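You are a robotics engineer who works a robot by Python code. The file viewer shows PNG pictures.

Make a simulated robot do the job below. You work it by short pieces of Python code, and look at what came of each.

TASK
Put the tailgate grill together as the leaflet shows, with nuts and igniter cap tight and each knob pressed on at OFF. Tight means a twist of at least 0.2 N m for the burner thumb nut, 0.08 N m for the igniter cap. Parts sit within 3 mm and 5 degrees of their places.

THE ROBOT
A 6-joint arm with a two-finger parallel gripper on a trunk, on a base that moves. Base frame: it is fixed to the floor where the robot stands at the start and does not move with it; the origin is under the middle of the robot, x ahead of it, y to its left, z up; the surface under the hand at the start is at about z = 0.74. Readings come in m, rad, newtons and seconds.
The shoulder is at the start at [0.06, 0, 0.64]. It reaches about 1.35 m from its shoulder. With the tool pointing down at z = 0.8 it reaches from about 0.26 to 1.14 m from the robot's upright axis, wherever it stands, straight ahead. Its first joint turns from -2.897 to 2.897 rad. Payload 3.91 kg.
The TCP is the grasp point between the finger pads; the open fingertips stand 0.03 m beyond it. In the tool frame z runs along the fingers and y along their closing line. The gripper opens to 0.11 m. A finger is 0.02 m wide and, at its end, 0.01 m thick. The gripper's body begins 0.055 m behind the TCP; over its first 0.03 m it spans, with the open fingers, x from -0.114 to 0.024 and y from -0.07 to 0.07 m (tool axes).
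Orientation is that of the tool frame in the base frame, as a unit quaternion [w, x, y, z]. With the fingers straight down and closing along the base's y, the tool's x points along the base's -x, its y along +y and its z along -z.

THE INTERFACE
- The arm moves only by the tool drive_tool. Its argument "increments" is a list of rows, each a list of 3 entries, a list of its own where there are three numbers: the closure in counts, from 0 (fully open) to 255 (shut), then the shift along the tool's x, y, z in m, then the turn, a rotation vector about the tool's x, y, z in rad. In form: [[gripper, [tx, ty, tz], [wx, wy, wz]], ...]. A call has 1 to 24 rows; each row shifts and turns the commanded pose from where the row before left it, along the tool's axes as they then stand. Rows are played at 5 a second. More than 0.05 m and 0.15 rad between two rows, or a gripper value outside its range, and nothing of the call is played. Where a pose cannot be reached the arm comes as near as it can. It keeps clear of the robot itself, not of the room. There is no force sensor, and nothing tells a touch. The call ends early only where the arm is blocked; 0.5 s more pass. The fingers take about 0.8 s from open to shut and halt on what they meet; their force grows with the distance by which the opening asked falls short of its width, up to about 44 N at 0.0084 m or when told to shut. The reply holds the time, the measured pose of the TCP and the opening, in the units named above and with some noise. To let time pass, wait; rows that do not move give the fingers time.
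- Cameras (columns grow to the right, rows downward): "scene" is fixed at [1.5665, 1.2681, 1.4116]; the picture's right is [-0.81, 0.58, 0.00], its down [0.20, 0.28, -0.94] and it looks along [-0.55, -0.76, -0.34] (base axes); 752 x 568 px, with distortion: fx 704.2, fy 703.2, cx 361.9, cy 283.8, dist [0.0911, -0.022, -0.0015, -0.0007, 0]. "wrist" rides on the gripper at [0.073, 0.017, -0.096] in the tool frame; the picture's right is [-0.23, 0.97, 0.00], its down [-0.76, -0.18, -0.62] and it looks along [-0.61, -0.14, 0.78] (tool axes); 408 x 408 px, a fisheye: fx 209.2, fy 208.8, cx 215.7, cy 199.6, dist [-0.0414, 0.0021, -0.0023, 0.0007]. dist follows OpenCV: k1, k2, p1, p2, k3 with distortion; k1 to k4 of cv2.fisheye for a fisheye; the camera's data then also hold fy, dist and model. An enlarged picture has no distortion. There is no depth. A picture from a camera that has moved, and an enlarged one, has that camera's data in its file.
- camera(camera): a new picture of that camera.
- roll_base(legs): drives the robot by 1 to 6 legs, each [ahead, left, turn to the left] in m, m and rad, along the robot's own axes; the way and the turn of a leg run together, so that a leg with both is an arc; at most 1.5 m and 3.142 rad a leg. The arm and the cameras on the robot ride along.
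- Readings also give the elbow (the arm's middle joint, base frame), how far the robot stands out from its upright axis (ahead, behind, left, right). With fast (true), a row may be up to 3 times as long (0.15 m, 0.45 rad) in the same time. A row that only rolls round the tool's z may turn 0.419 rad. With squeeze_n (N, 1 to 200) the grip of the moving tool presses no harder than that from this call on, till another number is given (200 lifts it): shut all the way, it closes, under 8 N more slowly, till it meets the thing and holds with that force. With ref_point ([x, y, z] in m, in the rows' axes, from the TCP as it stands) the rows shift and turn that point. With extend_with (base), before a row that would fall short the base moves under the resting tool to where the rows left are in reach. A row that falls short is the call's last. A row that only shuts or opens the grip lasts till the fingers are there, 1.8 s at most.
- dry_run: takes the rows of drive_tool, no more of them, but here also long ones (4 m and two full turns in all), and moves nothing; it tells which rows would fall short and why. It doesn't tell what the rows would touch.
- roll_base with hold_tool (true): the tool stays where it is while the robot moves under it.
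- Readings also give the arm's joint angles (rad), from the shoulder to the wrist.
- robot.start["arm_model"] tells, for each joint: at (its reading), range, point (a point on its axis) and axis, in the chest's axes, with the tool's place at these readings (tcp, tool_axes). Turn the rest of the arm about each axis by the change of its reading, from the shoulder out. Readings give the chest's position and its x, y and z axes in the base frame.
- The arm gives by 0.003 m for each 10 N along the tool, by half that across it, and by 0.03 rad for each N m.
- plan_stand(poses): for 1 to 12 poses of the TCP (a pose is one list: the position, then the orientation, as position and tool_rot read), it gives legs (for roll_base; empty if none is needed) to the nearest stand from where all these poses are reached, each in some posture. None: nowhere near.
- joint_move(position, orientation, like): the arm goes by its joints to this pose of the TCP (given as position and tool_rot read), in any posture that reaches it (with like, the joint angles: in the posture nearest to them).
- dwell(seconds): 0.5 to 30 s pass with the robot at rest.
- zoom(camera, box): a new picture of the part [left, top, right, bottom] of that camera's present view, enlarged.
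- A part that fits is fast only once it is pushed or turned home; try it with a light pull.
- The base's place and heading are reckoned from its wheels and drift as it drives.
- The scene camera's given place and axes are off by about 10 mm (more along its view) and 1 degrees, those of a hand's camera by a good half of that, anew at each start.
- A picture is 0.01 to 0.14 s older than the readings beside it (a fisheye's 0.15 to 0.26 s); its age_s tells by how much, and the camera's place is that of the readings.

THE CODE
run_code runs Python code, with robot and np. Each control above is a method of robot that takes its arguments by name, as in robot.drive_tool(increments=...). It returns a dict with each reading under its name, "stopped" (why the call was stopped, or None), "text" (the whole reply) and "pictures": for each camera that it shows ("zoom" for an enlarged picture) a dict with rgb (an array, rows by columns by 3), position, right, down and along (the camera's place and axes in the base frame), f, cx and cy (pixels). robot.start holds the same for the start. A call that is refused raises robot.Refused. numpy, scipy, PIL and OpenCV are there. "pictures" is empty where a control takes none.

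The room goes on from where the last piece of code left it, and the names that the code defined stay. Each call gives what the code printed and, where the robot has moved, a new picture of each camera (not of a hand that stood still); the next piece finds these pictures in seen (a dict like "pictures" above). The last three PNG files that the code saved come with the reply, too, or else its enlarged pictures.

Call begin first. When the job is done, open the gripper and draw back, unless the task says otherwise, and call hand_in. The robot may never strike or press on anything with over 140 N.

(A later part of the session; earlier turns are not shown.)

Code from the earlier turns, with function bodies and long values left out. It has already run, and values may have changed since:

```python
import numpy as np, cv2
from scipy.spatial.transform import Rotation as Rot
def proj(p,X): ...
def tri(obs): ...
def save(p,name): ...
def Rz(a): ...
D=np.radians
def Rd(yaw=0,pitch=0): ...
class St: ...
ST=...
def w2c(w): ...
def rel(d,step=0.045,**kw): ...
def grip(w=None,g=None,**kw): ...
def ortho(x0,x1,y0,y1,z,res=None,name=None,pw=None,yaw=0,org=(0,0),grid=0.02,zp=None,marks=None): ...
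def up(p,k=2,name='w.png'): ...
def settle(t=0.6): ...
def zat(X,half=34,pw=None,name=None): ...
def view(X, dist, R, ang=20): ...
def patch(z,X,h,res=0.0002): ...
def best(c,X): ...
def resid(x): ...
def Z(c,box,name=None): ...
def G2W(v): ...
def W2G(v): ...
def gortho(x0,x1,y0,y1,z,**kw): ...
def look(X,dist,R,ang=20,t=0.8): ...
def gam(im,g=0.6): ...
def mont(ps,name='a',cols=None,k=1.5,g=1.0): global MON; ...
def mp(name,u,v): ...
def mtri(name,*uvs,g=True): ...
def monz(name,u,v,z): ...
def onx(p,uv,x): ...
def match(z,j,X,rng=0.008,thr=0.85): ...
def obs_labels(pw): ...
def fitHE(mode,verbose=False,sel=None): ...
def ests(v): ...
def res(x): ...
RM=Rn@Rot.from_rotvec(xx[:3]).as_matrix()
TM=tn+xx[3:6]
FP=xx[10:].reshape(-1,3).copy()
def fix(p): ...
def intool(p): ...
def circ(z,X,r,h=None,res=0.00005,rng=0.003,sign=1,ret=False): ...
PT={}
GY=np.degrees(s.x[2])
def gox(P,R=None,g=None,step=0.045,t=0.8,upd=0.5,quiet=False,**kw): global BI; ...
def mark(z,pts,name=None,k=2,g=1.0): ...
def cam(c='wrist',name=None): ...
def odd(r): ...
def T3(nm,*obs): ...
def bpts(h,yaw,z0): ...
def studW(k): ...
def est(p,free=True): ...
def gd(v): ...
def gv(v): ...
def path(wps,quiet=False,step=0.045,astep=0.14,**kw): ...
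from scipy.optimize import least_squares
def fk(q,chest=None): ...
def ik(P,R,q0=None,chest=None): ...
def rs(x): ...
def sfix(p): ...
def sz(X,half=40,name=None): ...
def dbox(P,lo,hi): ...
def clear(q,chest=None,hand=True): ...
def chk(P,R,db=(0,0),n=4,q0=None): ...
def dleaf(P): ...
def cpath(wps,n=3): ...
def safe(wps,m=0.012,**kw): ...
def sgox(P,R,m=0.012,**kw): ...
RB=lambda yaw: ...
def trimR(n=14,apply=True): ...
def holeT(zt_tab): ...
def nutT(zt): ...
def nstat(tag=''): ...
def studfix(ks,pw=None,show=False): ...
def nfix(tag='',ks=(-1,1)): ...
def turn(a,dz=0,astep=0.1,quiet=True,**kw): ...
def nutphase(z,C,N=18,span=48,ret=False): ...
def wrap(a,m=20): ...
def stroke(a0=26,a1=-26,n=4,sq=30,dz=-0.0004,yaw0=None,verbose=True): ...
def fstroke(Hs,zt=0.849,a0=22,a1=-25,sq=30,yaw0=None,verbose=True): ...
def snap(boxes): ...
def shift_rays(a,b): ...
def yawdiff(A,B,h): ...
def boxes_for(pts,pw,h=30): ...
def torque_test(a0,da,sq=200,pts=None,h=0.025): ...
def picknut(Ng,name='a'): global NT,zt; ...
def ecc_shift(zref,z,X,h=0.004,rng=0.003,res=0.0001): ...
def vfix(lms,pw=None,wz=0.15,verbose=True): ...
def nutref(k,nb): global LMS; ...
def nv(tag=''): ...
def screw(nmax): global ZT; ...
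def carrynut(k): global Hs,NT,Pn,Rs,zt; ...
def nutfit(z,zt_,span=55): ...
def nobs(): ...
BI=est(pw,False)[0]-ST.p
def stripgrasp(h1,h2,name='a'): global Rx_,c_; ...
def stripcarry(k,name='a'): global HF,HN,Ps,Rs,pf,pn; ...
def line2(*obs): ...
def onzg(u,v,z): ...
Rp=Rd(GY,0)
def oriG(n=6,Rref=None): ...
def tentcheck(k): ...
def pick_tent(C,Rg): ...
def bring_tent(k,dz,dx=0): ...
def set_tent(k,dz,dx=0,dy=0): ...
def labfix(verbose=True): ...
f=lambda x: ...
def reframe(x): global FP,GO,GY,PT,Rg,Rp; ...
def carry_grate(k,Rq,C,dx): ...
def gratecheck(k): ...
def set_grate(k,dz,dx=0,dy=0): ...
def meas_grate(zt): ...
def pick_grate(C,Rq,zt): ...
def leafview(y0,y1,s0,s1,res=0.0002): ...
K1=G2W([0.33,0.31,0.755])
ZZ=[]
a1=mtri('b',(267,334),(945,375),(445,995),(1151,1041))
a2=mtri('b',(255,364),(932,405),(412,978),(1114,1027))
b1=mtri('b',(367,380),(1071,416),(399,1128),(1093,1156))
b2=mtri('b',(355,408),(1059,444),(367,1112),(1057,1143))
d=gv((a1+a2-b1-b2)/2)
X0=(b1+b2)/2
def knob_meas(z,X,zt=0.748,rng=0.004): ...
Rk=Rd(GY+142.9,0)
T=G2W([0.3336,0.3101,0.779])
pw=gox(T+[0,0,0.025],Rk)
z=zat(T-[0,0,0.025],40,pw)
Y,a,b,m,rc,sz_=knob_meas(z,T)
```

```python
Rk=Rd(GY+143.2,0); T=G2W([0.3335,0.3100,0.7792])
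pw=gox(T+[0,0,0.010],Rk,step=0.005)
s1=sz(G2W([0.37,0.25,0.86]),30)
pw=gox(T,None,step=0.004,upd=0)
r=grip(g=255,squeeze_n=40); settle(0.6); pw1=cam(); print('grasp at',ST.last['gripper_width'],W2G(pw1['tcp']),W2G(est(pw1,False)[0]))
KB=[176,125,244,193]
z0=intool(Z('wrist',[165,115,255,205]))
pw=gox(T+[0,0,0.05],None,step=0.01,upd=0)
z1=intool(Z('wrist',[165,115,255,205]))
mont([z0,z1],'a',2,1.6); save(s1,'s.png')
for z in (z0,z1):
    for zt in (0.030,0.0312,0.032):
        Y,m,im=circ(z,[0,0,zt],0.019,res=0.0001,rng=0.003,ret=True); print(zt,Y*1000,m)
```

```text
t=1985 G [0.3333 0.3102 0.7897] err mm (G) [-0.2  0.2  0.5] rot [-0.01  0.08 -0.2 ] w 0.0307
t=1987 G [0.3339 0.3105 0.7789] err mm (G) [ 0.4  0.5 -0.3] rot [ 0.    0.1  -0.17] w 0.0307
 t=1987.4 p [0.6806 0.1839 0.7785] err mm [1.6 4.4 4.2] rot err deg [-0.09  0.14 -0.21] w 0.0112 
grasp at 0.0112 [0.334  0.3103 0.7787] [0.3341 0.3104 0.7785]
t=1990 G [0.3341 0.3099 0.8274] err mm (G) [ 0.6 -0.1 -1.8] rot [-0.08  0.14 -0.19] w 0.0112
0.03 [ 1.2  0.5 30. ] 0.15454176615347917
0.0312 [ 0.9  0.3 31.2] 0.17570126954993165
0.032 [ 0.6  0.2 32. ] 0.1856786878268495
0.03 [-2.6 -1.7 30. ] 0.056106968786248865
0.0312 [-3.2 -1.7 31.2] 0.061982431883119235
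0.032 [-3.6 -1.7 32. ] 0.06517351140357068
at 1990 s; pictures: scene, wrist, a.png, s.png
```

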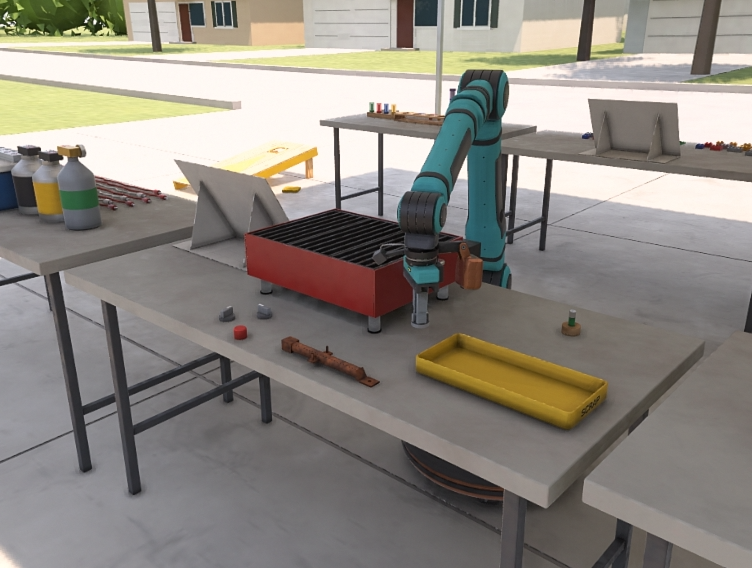

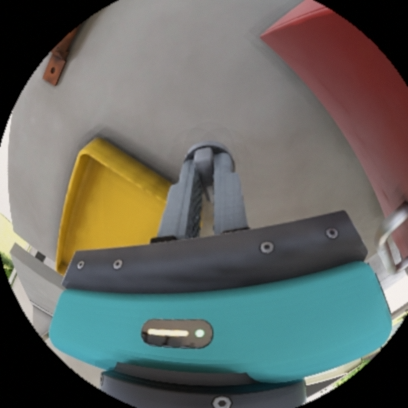

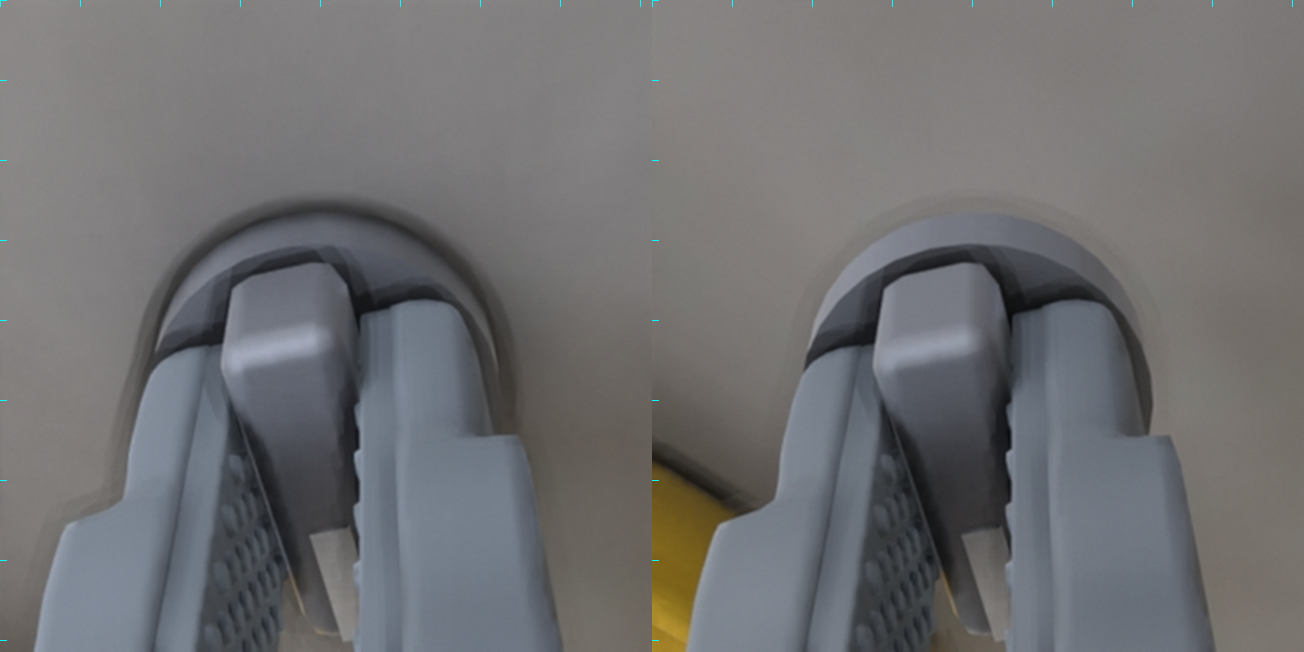

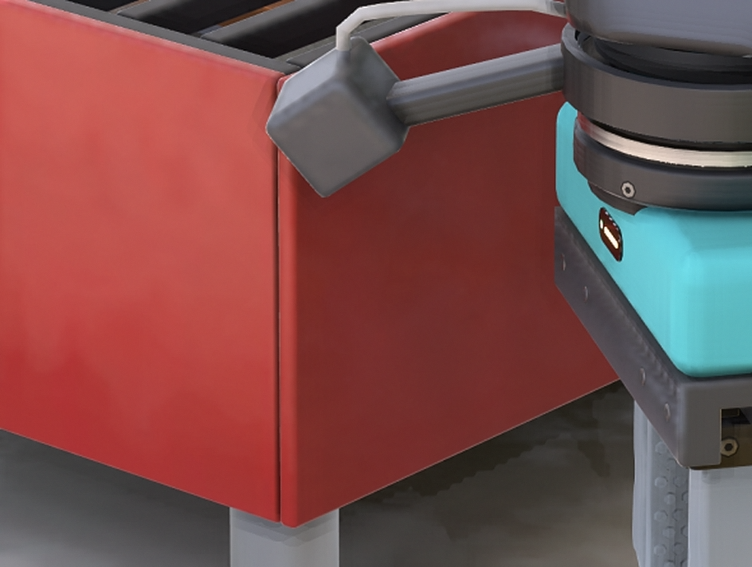

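```python
def labpose(pw,verbose=False):
    """pose of the tool from the panel labels, with the readings as a prior"""
    o=obs_labels(pw)
    if len(o)<2: print('few labels',len(o)); return pw['tcp'],pw['R'],len(o)
    X=np.array([FP[j] for j,r,d in o]); r_=np.array([r for j,r,d in o])
    def f(x):
        R=Rot.from_rotvec(x[3:]).as_matrix()@pw['R']; c=pw['tcp']+x[:3]+R@TM; v=(X-c)@(R@RM); n=np.linalg.norm(v,axis=1,keepdims=True)
        return np.r_[((v/n-r_)*n).ravel()/0.00012,x[:3]/0.001,x[3:]/D(0.12)]
    s=least_squares(f,np.zeros(6),loss='soft_l1',x_scale=1e-3)
    if verbose: print('   labels',len(o),'dp',gv(s.x[:3]),'dr',np.round(np.degrees(s.x[3:])@Rz(D(GY)),2),'res',np.round(np.std(s.fun[:-6])*0.12,2))
    return pw['tcp']+s.x[:3],Rot.from_rotvec(s.x[3:]).as_matrix()@pw['R'],len(o)
def repose(z,q,R):
    z=dict(z); z['position']=q+R@TM; z['right'],z['down'],z['along']=(R@RM).T; z['tcp']=q; z['R']=R; return z
S=PT['stem',-1]; print([W2G(PT['stem',k]) for k in (-1,0,1)])
safe([(G2W([0.3336,0.31,1.0])-BI,Rk),(G2W([0.2,0.1,1.0])-BI,Rd(GY+60,0)),(G2W([0.03,-0.14,1.0])-BI,Rp)])
SO=[]
for P,R in [((0.03,-0.14,0.975),Rp),((0.06,-0.15,0.965),Rp),((0.045,-0.11,0.965),Rp),((0.0,-0.14,0.975),Rp)]:
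    pw=sgox(G2W(P),R); q,Rr,n=labpose(pw,True); z=repose(zat(S,34,pw),q,Rr)
    Y,m,im=circ(z,S,0.002,rng=0.0015,ret=True); print('stem',W2G(Y)*1000,m); SO.append((z,Y,im))
zk=intool(Z('wrist',[170,125,250,205]))
mont([o[2] for o in SO]+[SO[-1][0],zk],'a',3,1.2)
```

```text
[array([ 0.0001, -0.1401,  0.879 ]), array([-0.0002,  0.0001,  0.8788]), array([0.    , 0.1403, 0.8788])]
clearance [(0.034, 'body/box'), (0.051, 'cam/box'), (0.068, 'neck/box')] q [ 0.32 -0.33  0.    2.01 -0.    1.47 -0.55]
 t=1996.3 p [ 0.4837 -0.3233  0.9996] err mm [1.2 3.1 4.5] rot err deg [-0.01  0.11  0.2 ] w 0.0112 
clearance [(0.13, 'body/box'), (0.133, 'neck/box'), (0.141, 'body/leaf')] q [ 0.32 -0.33  0.    2.05 -0.    1.42 -0.54]
t=1998 G [ 0.0302 -0.1402  0.9752] err mm (G) [ 0.2 -0.2  0.2] rot [0.09 0.06 0.18] w 0.0112
   labels 8 dp [0.46 0.61 0.1 ] dr [ 0.04  0.06 -0.17] res 0.05
stem [  -1.0438 -139.7767  878.9976] 0.2948717292978483
clearance [(0.117, 'body/leaf'), (0.12, 'body/box'), (0.123, 'neck/box')] q [ 0.3  -0.27  0.    2.03 -0.    1.39 -0.53]
t=1999 G [ 0.0611 -0.1498  0.9657] err mm (G) [1.1 0.2 0.7] rot [0.12 0.08 0.14] w 0.0112
   labels 6 dp [ 0.06  1.02 -0.34] dr [ 0.    0.01 -0.1 ] res 0.03
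stem [  -1.1192 -139.6571  878.9976] 0.3464586399408465
clearance [(0.12, 'body/box'), (0.123, 'neck/box'), (0.138, 'body/leaf')] q [ 0.23 -0.33  0.    2.07 -0.    1.4  -0.46]
t=2001 G [ 0.046  -0.1091  0.9629] err mm (G) [ 1.   0.9 -2.1] rot [0.08 0.1  0.16] w 0.0112
   labels 8 dp [-0.89 -0.23  1.12] dr [ 0.01  0.05 -0.13] res 0.03
stem [   0.2637 -139.663   878.9976] 0.5818472894799067
clearance [(0.124, 'body/box'), (0.128, 'neck/box'), (0.155, 'body/leaf')] q [ 0.36 -0.37  0.    2.08 -0.    1.43 -0.58]
t=2003 G [-0.0007 -0.1391  0.9752] err mm (G) [-0.7  0.9  0.2] rot [0.06 0.08 0.16] w 0.0112
   labels 7 dp [ 0.68 -0.3   0.33] dr [-0.    0.01 -0.12] res 0.03
stem [  -0.7512 -139.8431  878.9976] 0.2810380287573036
at 2003 s; pictures: scene, wrist, a.png
```

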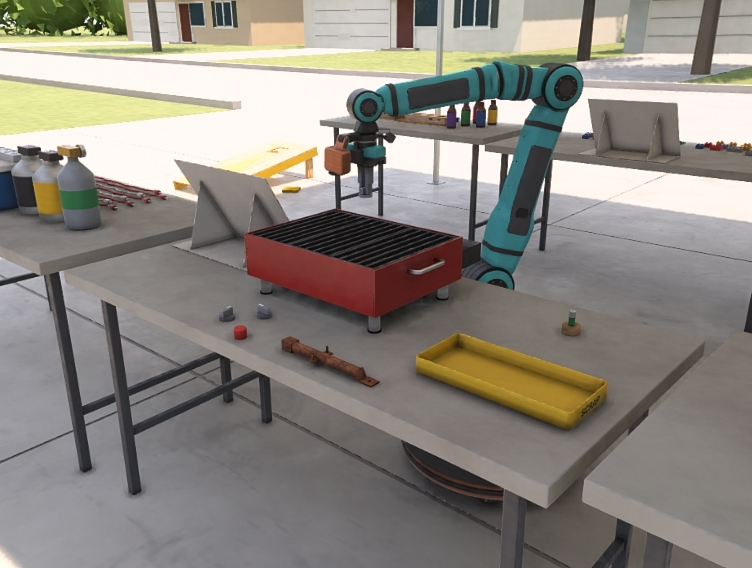

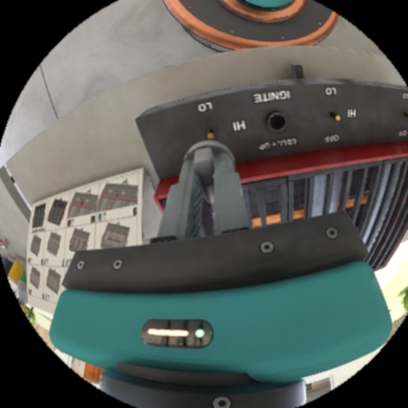

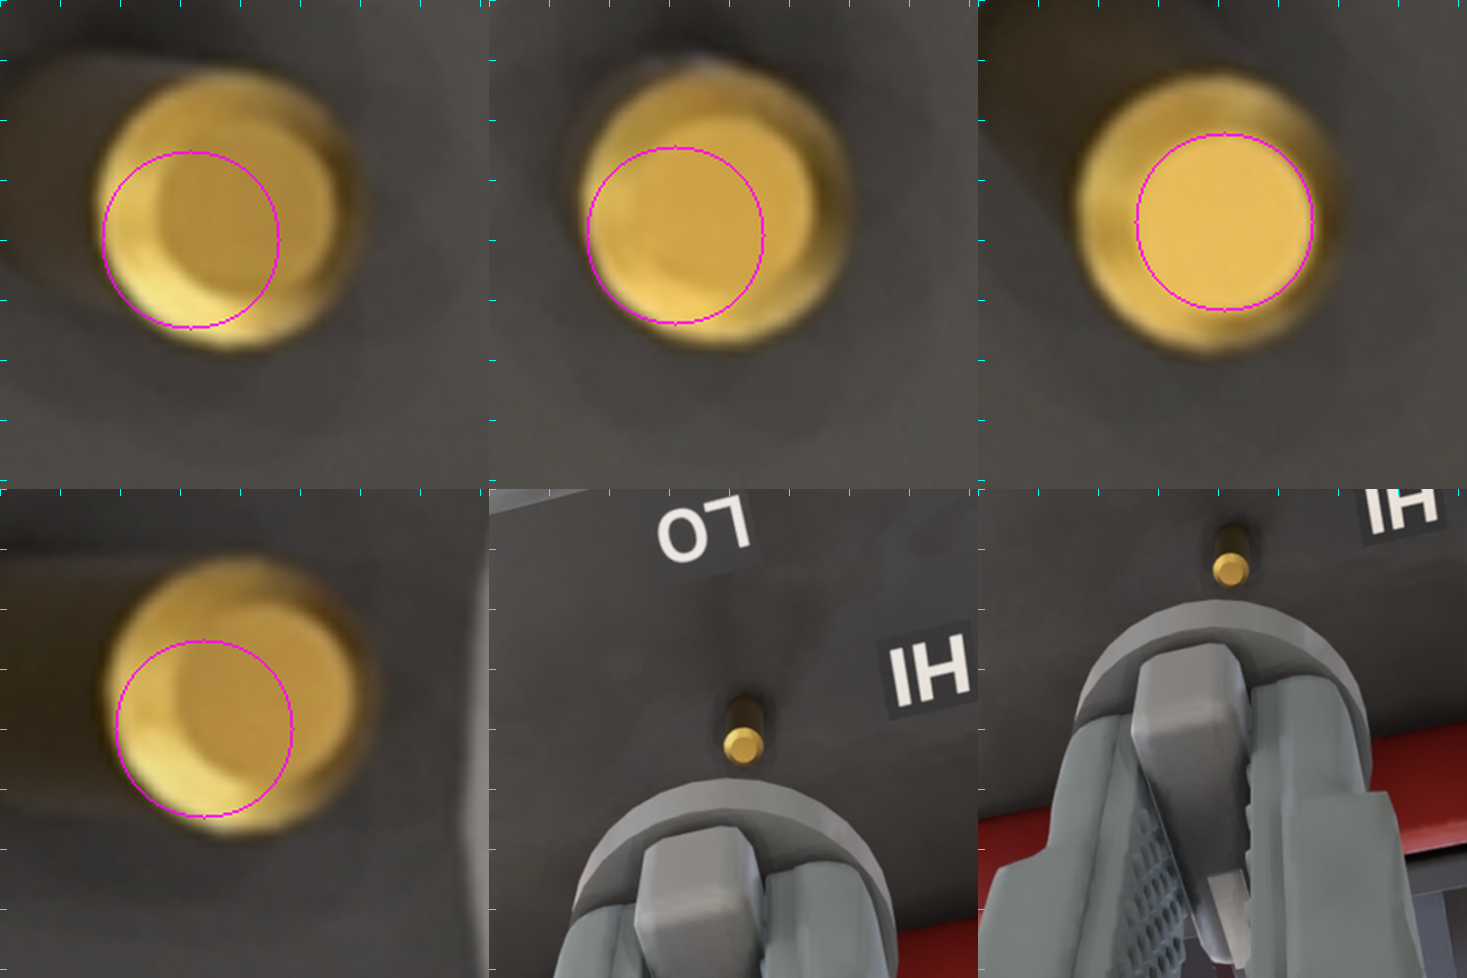

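```python
ob=[];ims=[]
for z,Y,im in SO:
    Y,m,im=circ(z,S-[0,0,0.001],0.003,rng=0.0015,ret=True); print(W2G(Y)*1000,m); ob.append((z,proj(z,Y))); ims.append(im)
X,e=tri(ob); print(W2G(X)*1000,e)
def arcfit(z,C,r,a0=-75,a1=75,sign=1,rng=0.002):
    """edge points of a circle (tool frame) on the camera's side"""
    ph=np.radians(np.arange(a0,a1+0.1,2.)+13); rr=np.arange(r-rng,r+rng,0.00002)
    P=np.stack([C[0]+np.outer(np.cos(ph),rr),C[1]+np.outer(np.sin(ph),rr),np.full((len(ph),len(rr)),C[2])],-1)
    m=proj(z,P.reshape(-1,3)).reshape(len(ph),len(rr),2).astype(np.float32); I=cv2.remap(z['rgb'].astype(np.float32).mean(2),m[...,0],m[...,1],cv2.INTER_CUBIC)
    g=-sign*np.gradient(cv2.GaussianBlur(I,(0,0),sigmaX=5,sigmaY=0.1),axis=1); k=g.argmax(1); pts=P[np.arange(len(ph)),k][:,:2]
    s=least_squares(lambda x:(np.hypot(*(pts-x).T)-r)*1e3,np.array(C[:2],float),loss='cauchy',f_scale=0.05,x_scale=1e-3)
    s2=least_squares(lambda x:(np.hypot(*(pts-x[:2]).T)-x[2])*1e3,np.r_[s.x,r],loss='cauchy',f_scale=0.05,x_scale=1e-3)
    return np.r_[s.x,C[2]],np.median(np.abs(s.fun)),s2.x*1e3
for zb in (0.0375,0.0386,0.0395):
    print(zb,arcfit(zk,[0,0,zb],0.019))
KC=arcfit(zk,[0,0,0.0386],0.019)[0]
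t=np.linspace(0,2*np.pi,36); 
im=mark(zk,[KC+[0.019*np.cos(a),0.019*np.sin(a),dz] for a in t for dz in (0,-0.008)],None,2)
mont(ims+[im,zk],'a',3,1.2)
```

```text
[   0.2702 -139.4081  877.9976] 0.6049508843404893
[   0.0485 -139.2553  877.9976] 0.7019086972614451
[   0.1551 -139.6896  877.9976] 0.597654728358939
[   0.6337 -139.388   877.9976] 0.5252814667274004
[  -0.0991 -139.1763  879.9272] [0.0, 0.0, 0.0, 0.0]
0.0375 (array([-0.0003,  0.    ,  0.0375]), np.float64(0.03587134369698909), array([-0.1503,  0.0627, 18.8693]))
0.0386 (array([-0.0007, -0.0001,  0.0386]), np.float64(0.021252292529232858), array([-0.7216, -0.1039, 19.017 ]))
0.0395 (array([-0.001 , -0.0002,  0.0395]), np.float64(0.03212981796864994), array([-1.194, -0.239, 19.139]))
at 2003 s; pictures: a.png
```

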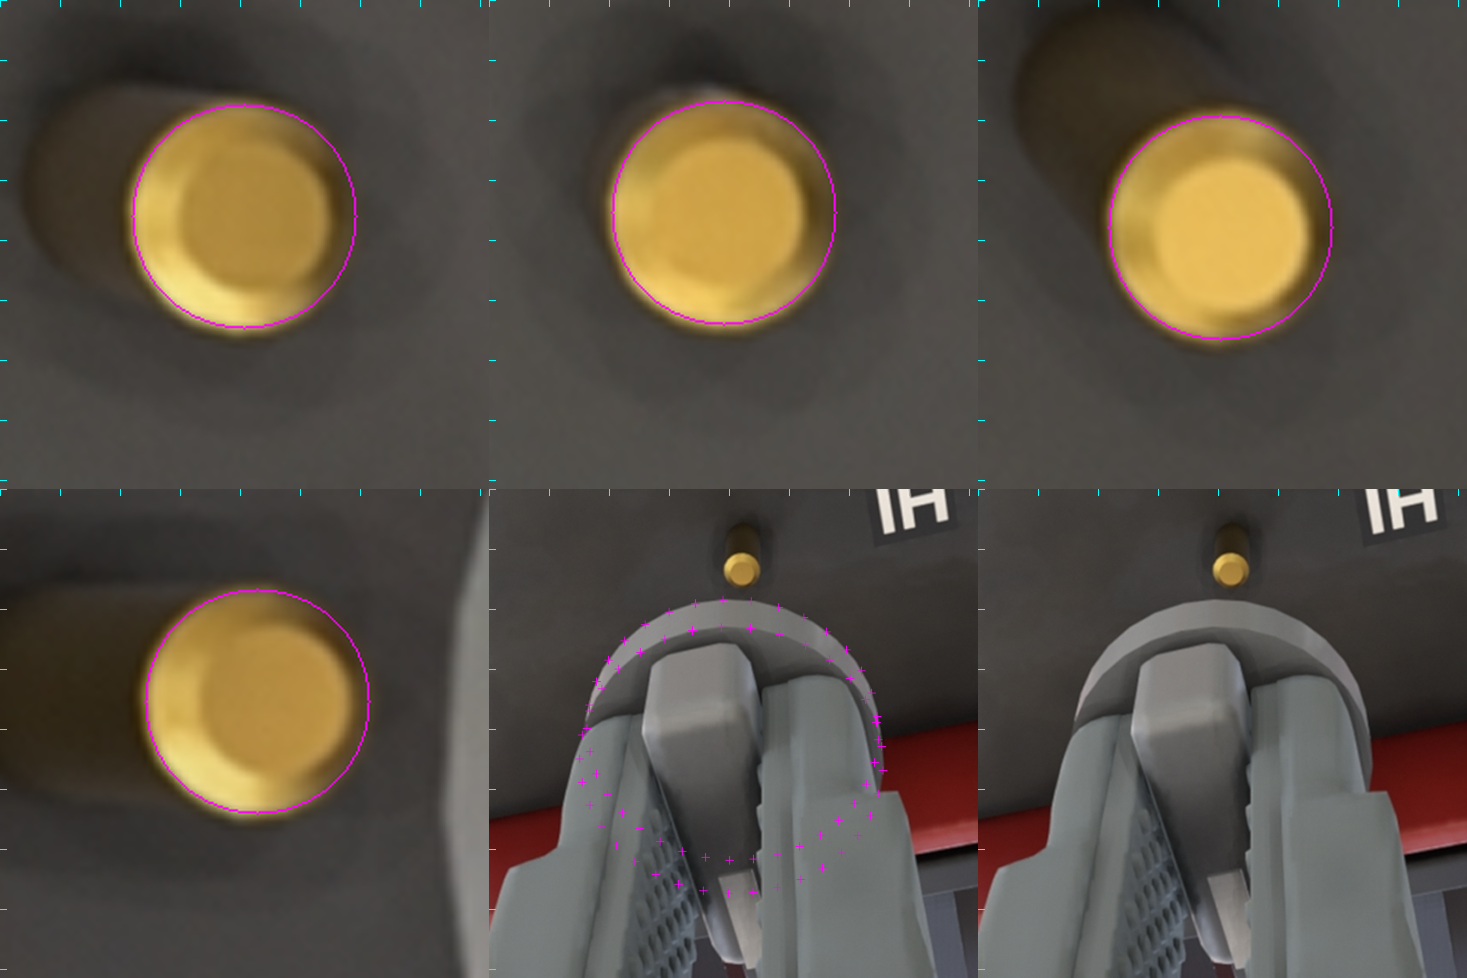

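```python
KC=np.array([-0.0006,-0.0001,0.0384]); STEM={-1:G2W([-0.0001,-0.1392,0.881])}
def where(Cc,S,tag=''):
    pw=cam(); q,R,n=labpose(pw); B_=q+R@Cc
    e=gv(B_-S); rot=np.round(np.degrees(Rot.from_matrix(R@Rp.T).as_rotvec())@Rz(D(GY)),2)
    print(tag,'t=%.0f n=%d'%(ST.last['clock'],n),'part-target',e,'rot',rot,'cmd z %.4f'%ST.p[2],'q-cmd',gv(q-ST.p),'w %.4f'%ST.last['gripper_width']); return B_-S,R,pw
def servo(Cc,S,dz,tol=0.00025,n=6,gain=0.8,tolz=0.0008):
    for i in range(n):
        e,R,pw=where(Cc,S); e=e-[0,0,dz]
        if np.hypot(*e[:2])<tol and abs(e[2])<tolz: return True
        rel(-gain*e,step=0.005,quiet=True); settle(0.7)
    return False
S=STEM[-1]
pw=sgox(S-Rp@KC+[0,0,0.02],Rp); trimR(1); pw=gox(S-Rp@KC+[0,0,0.005],Rp,step=0.008)
print(servo(KC,S,0.002))
up(cam(),2,'w.png')
```

```text
clearance [(0.094, 'body/box'), (0.103, 'neck/box'), (0.128, 'body/panel')] q [ 0.36 -0.37  0.    2.15 -0.    1.37 -0.58]
t=2004 G [-0.001  -0.1397  0.939 ] err mm (G) [-0.3 -0.6 -0.4] rot [0.08 0.11 0.16] w 0.0112
rot offset [0.05   0.1191 0.1565] sd [0. 0. 0.]
t=2006 G [-0.0011 -0.1389  0.925 ] err mm (G) [-0.4  0.2  0.6] rot [-0.33 -0.19 -0.44] w 0.0112
 t=2006 n=7 part-target [-0.17 -0.22  5.52] rot [-0.28 -0.13 -0.49] cmd z 0.9202 q-cmd [1.5  3.39 4.72] w 0.0112
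 t=2007 n=7 part-target [0.01 0.26 2.58] rot [-0.29 -0.09 -0.49] cmd z 0.9174 q-cmd [1.57 3.7  4.6 ] w 0.0112
 t=2008 n=7 part-target [0.02 0.24 2.57] rot [-0.28 -0.09 -0.49] cmd z 0.9169 q-cmd [1.59 3.89 5.05] w 0.0112
True
at 2008 s; pictures: scene, wrist, w.png
```

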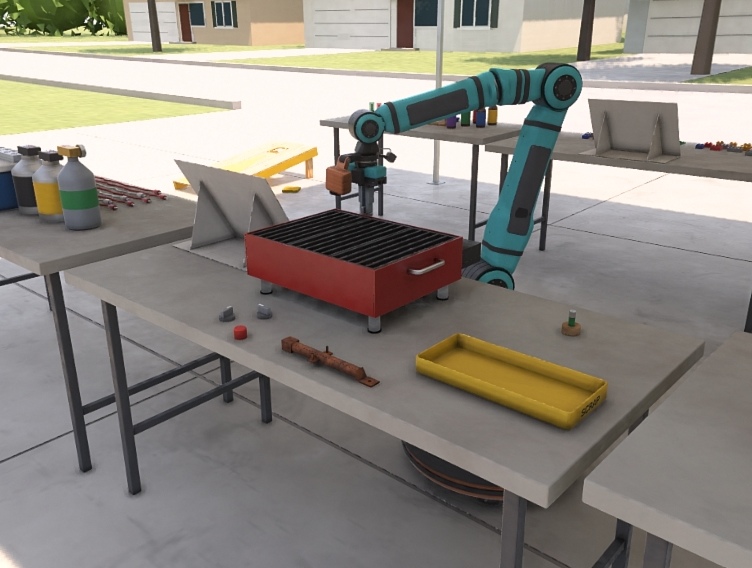

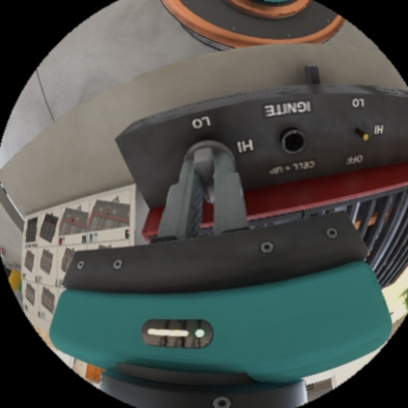

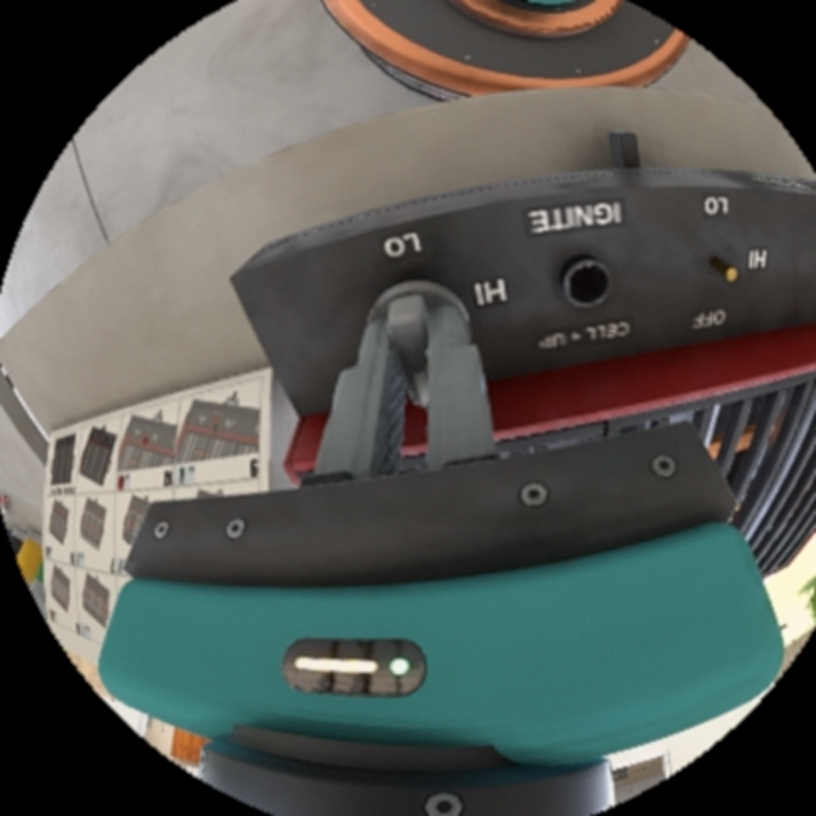

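```python
zk0=intool(Z('wrist',[170,125,250,205]))
e0,_,_=where(KC,S); c0=ST.p[2]
for i in range(8):
    rel([0,0,-0.002],step=0.001,quiet=True); settle(0.6); e,R,pw=where(KC,S)
    lag=(e[2]-e0[2])-(ST.p[2]-c0); print('   lag %.1f'%(lag*1e3))
    if lag>0.0025: break
zk=intool(Z('wrist',[170,125,250,205])); mont([zk0,zk],'a',2,1.6); print(arcfit(zk,[0,0,0.0386],0.019))
```

```text
t=2008 n=7 part-target [0.02 0.24 2.57] rot [-0.28 -0.09 -0.49] cmd z 0.9169 q-cmd [1.59 3.89 5.05] w 0.0112
 t=2010 n=6 part-target [ 0.59  0.38 -0.1 ] rot [-0.28 -0.08 -0.48] cmd z 0.9149 q-cmd [2.17 4.03 4.38] w 0.0112
   lag -0.7
 t=2011 n=6 part-target [-0.04  0.19 -2.01] rot [-0.31 -0.15 -0.49] cmd z 0.9129 q-cmd [1.49 3.85 4.48] w 0.0112
   lag -0.6
 t=2012 n=6 part-target [-0.08 -0.01 -3.95] rot [-0.27 -0.09 -0.48] cmd z 0.9109 q-cmd [1.5  3.63 4.53] w 0.0112
   lag -0.5
 t=2014 n=6 part-target [ 0.11  0.39 -6.07] rot [-0.27 -0.05 -0.49] cmd z 0.9089 q-cmd [1.71 4.03 4.42] w 0.0112
   lag -0.6
 t=2015 n=6 part-target [ 0.38  0.07 -7.7 ] rot [-0.31 -0.06 -0.5 ] cmd z 0.9069 q-cmd [1.97 3.73 4.78] w 0.0112
   lag -0.3
 t=2016 n=6 part-target [ 0.36  0.27 -9.51] rot [-0.3  -0.03 -0.5 ] cmd z 0.9049 q-cmd [1.98 3.92 4.97] w 0.0112
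   lag -0.1
 t=2018 n=6 part-target [ -0.41  -0.04 -11.27] rot [-0.31 -0.09 -0.48] cmd z 0.9029 q-cmd [1.16 3.62 5.22] w 0.0112
   lag 0.2
 t=2019 n=6 part-target [ -0.13  -0.35 -13.37] rot [-0.26 -0.09 -0.48] cmd z 0.9009 q-cmd [1.44 3.28 5.12] w 0.0112
   lag 0.1
(array([-0.0007, -0.0001,  0.0386]), np.float64(0.023077698727563475), array([-0.668 , -0.0769, 18.9795]))
at 2019 s; pictures: scene, wrist, a.png
```

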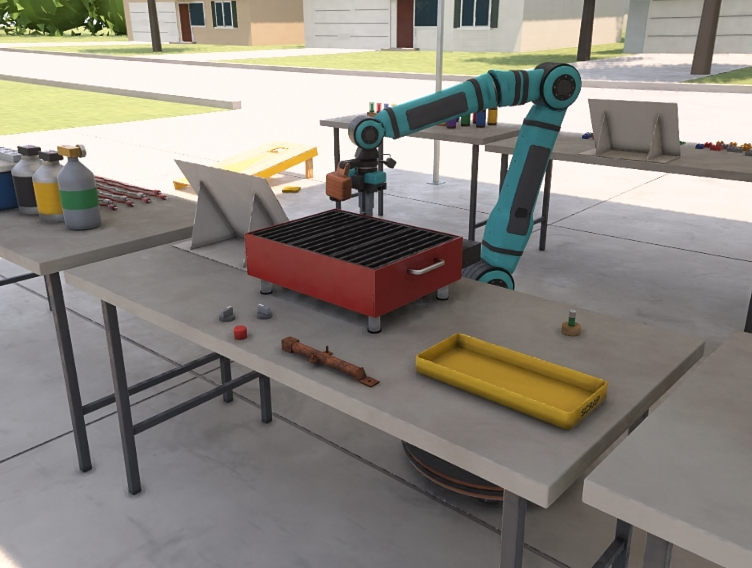

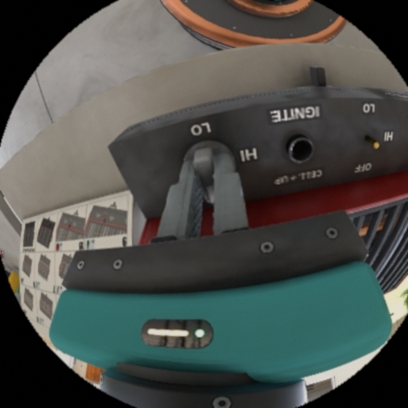

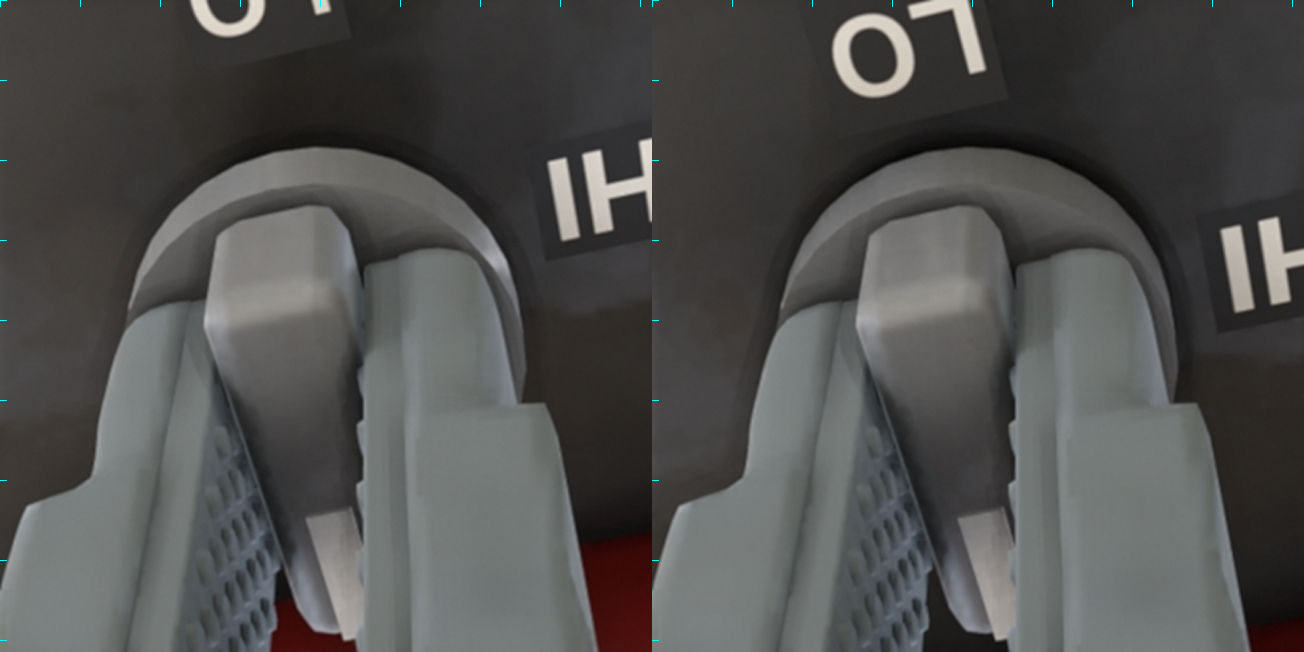

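```python
for i in range(7):
    rel([0,0,-0.002],step=0.001,quiet=True); settle(0.6); e,R,pw=where(KC,S)
    lag=(e[2]-e0[2])-(ST.p[2]-c0); print('   lag %.1f'%(lag*1e3))
    if lag>0.007: break
zk=intool(Z('wrist',[170,125,250,205])); mont([zk0,zk],'a',2,1.6); print(arcfit(zk,[0,0,0.0386],0.019))
```

```text
t=2020 n=5 part-target [ -0.04  -0.02 -13.74] rot [-0.15 -0.07 -0.47] cmd z 0.8989 q-cmd [1.55 3.53 6.74] w 0.0112
   lag 1.7
 t=2021 n=6 part-target [  0.04   0.01 -13.9 ] rot [-0.1  -0.01 -0.48] cmd z 0.8969 q-cmd [1.67 3.53 8.59] w 0.0112
   lag 3.5
 t=2022 n=5 part-target [  0.03  -0.   -13.83] rot [-0.19 -0.09 -0.45] cmd z 0.8949 q-cmd [ 1.6   3.58 10.65] w 0.0112
   lag 5.6
 t=2024 n=5 part-target [  0.05  -0.01 -13.89] rot [-0.21 -0.17 -0.43] cmd z 0.8929 q-cmd [ 1.57  3.58 12.59] w 0.0112
   lag 7.5
(array([-0.0007, -0.0001,  0.0386]), np.float64(0.024515427922158772), array([-0.6927, -0.0608, 18.9902]))
at 2024 s; pictures: scene, wrist, a.png
```

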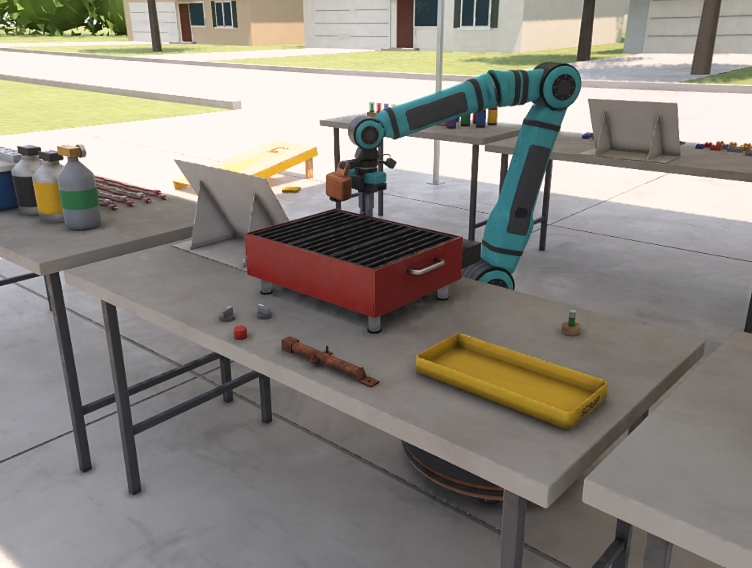

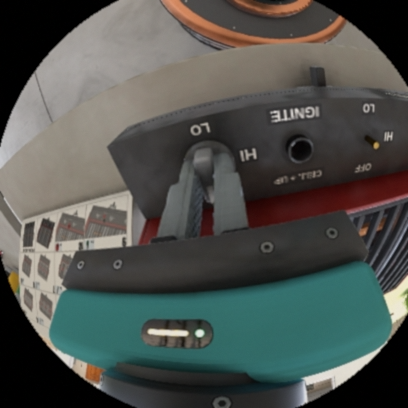

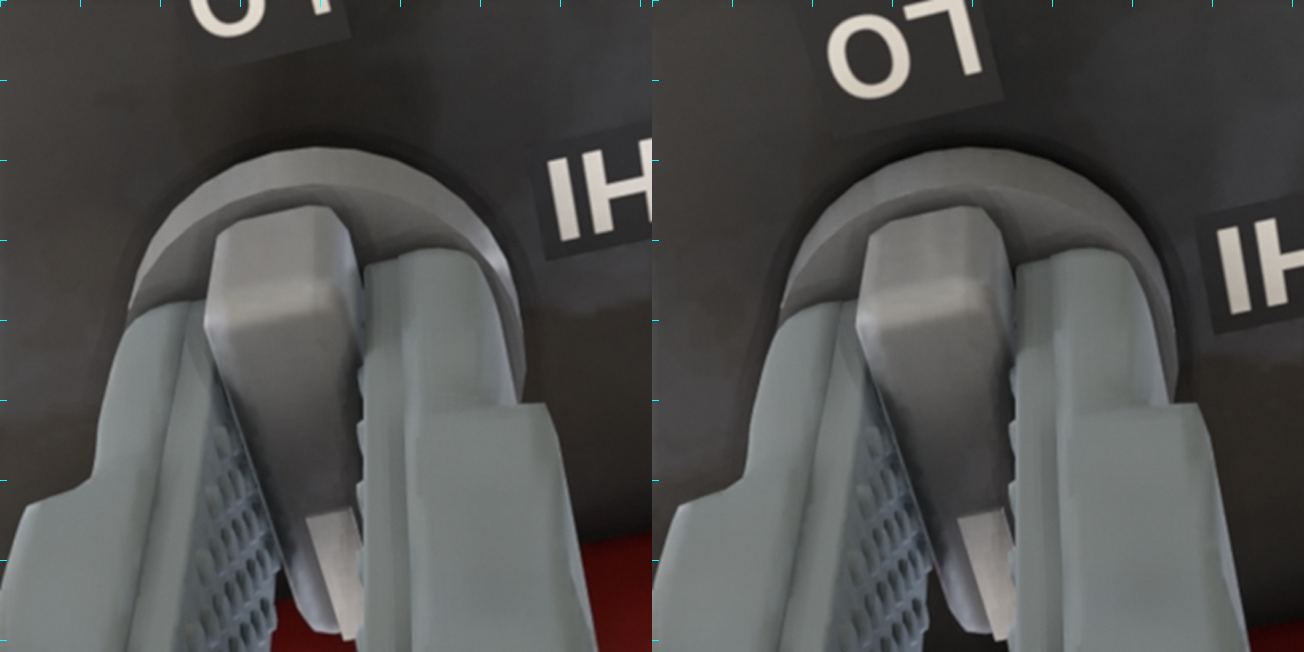

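```python
rel([0,0,0.0075],step=0.002,quiet=True); settle(0.6); e,R,pw=where(KC,S)
for i in range(2):
    rel([0,0,0.0011],step=0.001,quiet=True); settle(0.6); e,R,pw=where(KC,S)
    lag=(e[2]-e0[2])-(ST.p[2]-c0); print('   lag %.1f'%(lag*1e3))
```

```text
t=2025 n=6 part-target [ -0.    -0.03 -13.84] rot [-0.19 -0.05 -0.47] cmd z 0.9004 q-cmd [1.59 3.55 5.14] w 0.0112
 t=2026 n=6 part-target [  0.03  -0.01 -13.85] rot [-0.2  -0.04 -0.47] cmd z 0.9015 q-cmd [1.63 3.58 4.03] w 0.0112
   lag -1.0
 t=2028 n=6 part-target [  0.02  -0.01 -13.82] rot [-0.21 -0.05 -0.47] cmd z 0.9026 q-cmd [1.62 3.59 2.97] w 0.0112
   lag -2.1
at 2028 s; pictures: scene, wrist, 4926_zoom.png, 4927_zoom.png, 4928_zoom.png
```

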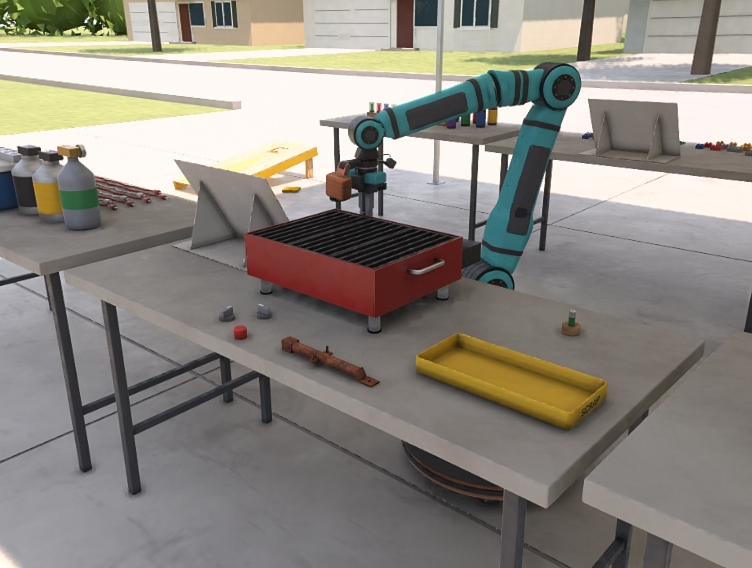

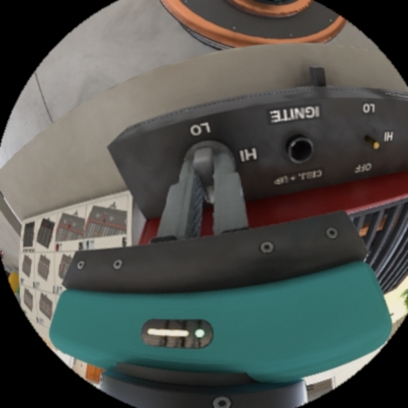

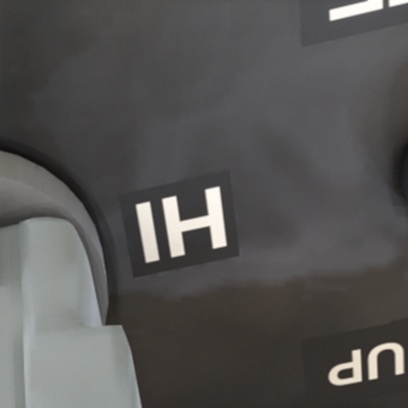

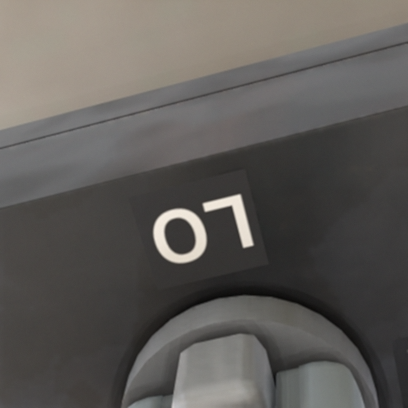

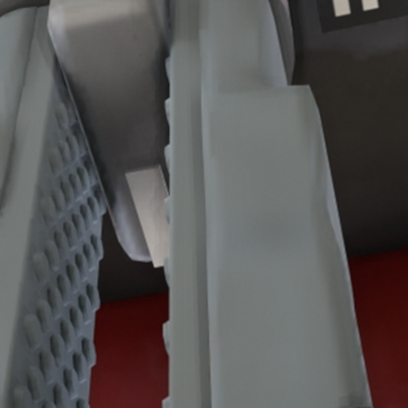

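```python
rel([0,0,-0.0018],step=0.001,quiet=True); settle(0.5)
grip(0.03); settle(0.4); rel([0,0,0.03],step=0.01,quiet=True)
def knob_check(k):
    S=STEM[k]; pw=gox(S+gd([0.045,-0.012,0.07]),Rp,g=w2c(0.04),quiet=True); q,Rr,n=labpose(pw,True); z=repose(zat(S,40,pw),q,Rr)
    Y,a,b,m,rc,sz_=knob_meas(z,S,zt=0.875); print('knob',k,'centre-stem',gv(Y-S),'pointer deg',a-GY,b-GY,m,rc,sz_); mont([pw,z],'a',2,1.6)
knob_check(-1)
```

```text
t=2029.1 p [ 0.4511 -0.3283  0.9052] err mm [-0.9  4.8  4.4] rot err deg [-0.22 -0.14 -0.48] w 0.0304 
Traceback (most recent call last):
  File "code172", line 3, in <module>
    grip(0.03); settle(0.4); rel([0,0,0.03],step=0.01,quiet=True)
                ~~~~~~^^^^^
Refused: 0.4 is not a number from 0.5 to 30
at 2029 s; pictures: scene, wrist
```

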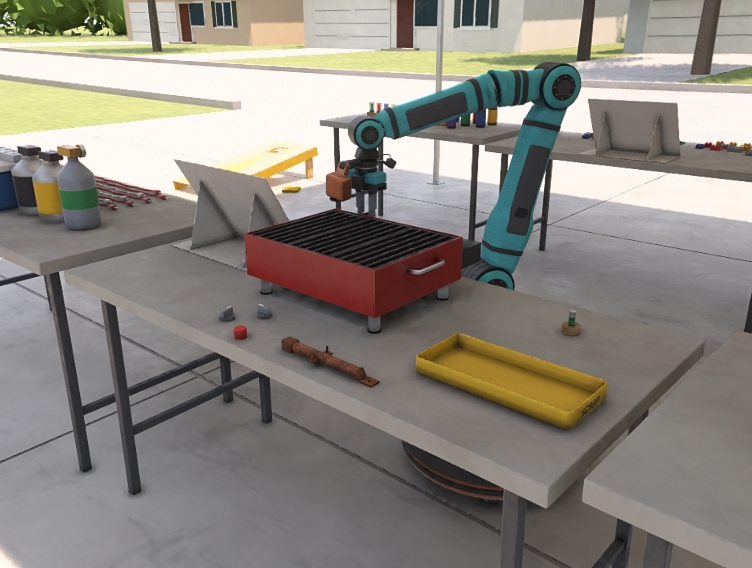

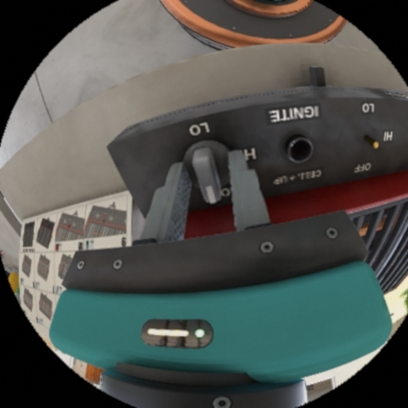

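```python
rel([0,0,0.03],step=0.01,quiet=True)
def knob_check(k):
    S=STEM[k]; pw=gox(S+gd([0.045,-0.012,0.07]),Rp,g=w2c(0.04),quiet=True); q,Rr,n=labpose(pw,True); z=repose(zat(S,40,pw),q,Rr)
    Y,a,b,m,rc,sz_=knob_meas(z,S,zt=0.875); print('knob',k,'centre-stem',gv(Y-S),'pointer deg',a-GY,b-GY,m,rc,sz_); mont([pw,z],'a',2,1.6)
knob_check(-1)
```

```text
labels 5 dp [0.31 0.63 0.51] dr [ 0.04  0.02 -0.02] res 0.04
knob -1 centre-stem [-0.1   0.02 -6.  ] pointer deg -0.27148740972587326 -0.5618270298368611 0.6900969599558575 10.220533714247916 [ 3.9874 13.7914]
at 2032 s; pictures: scene, wrist, a.png
```

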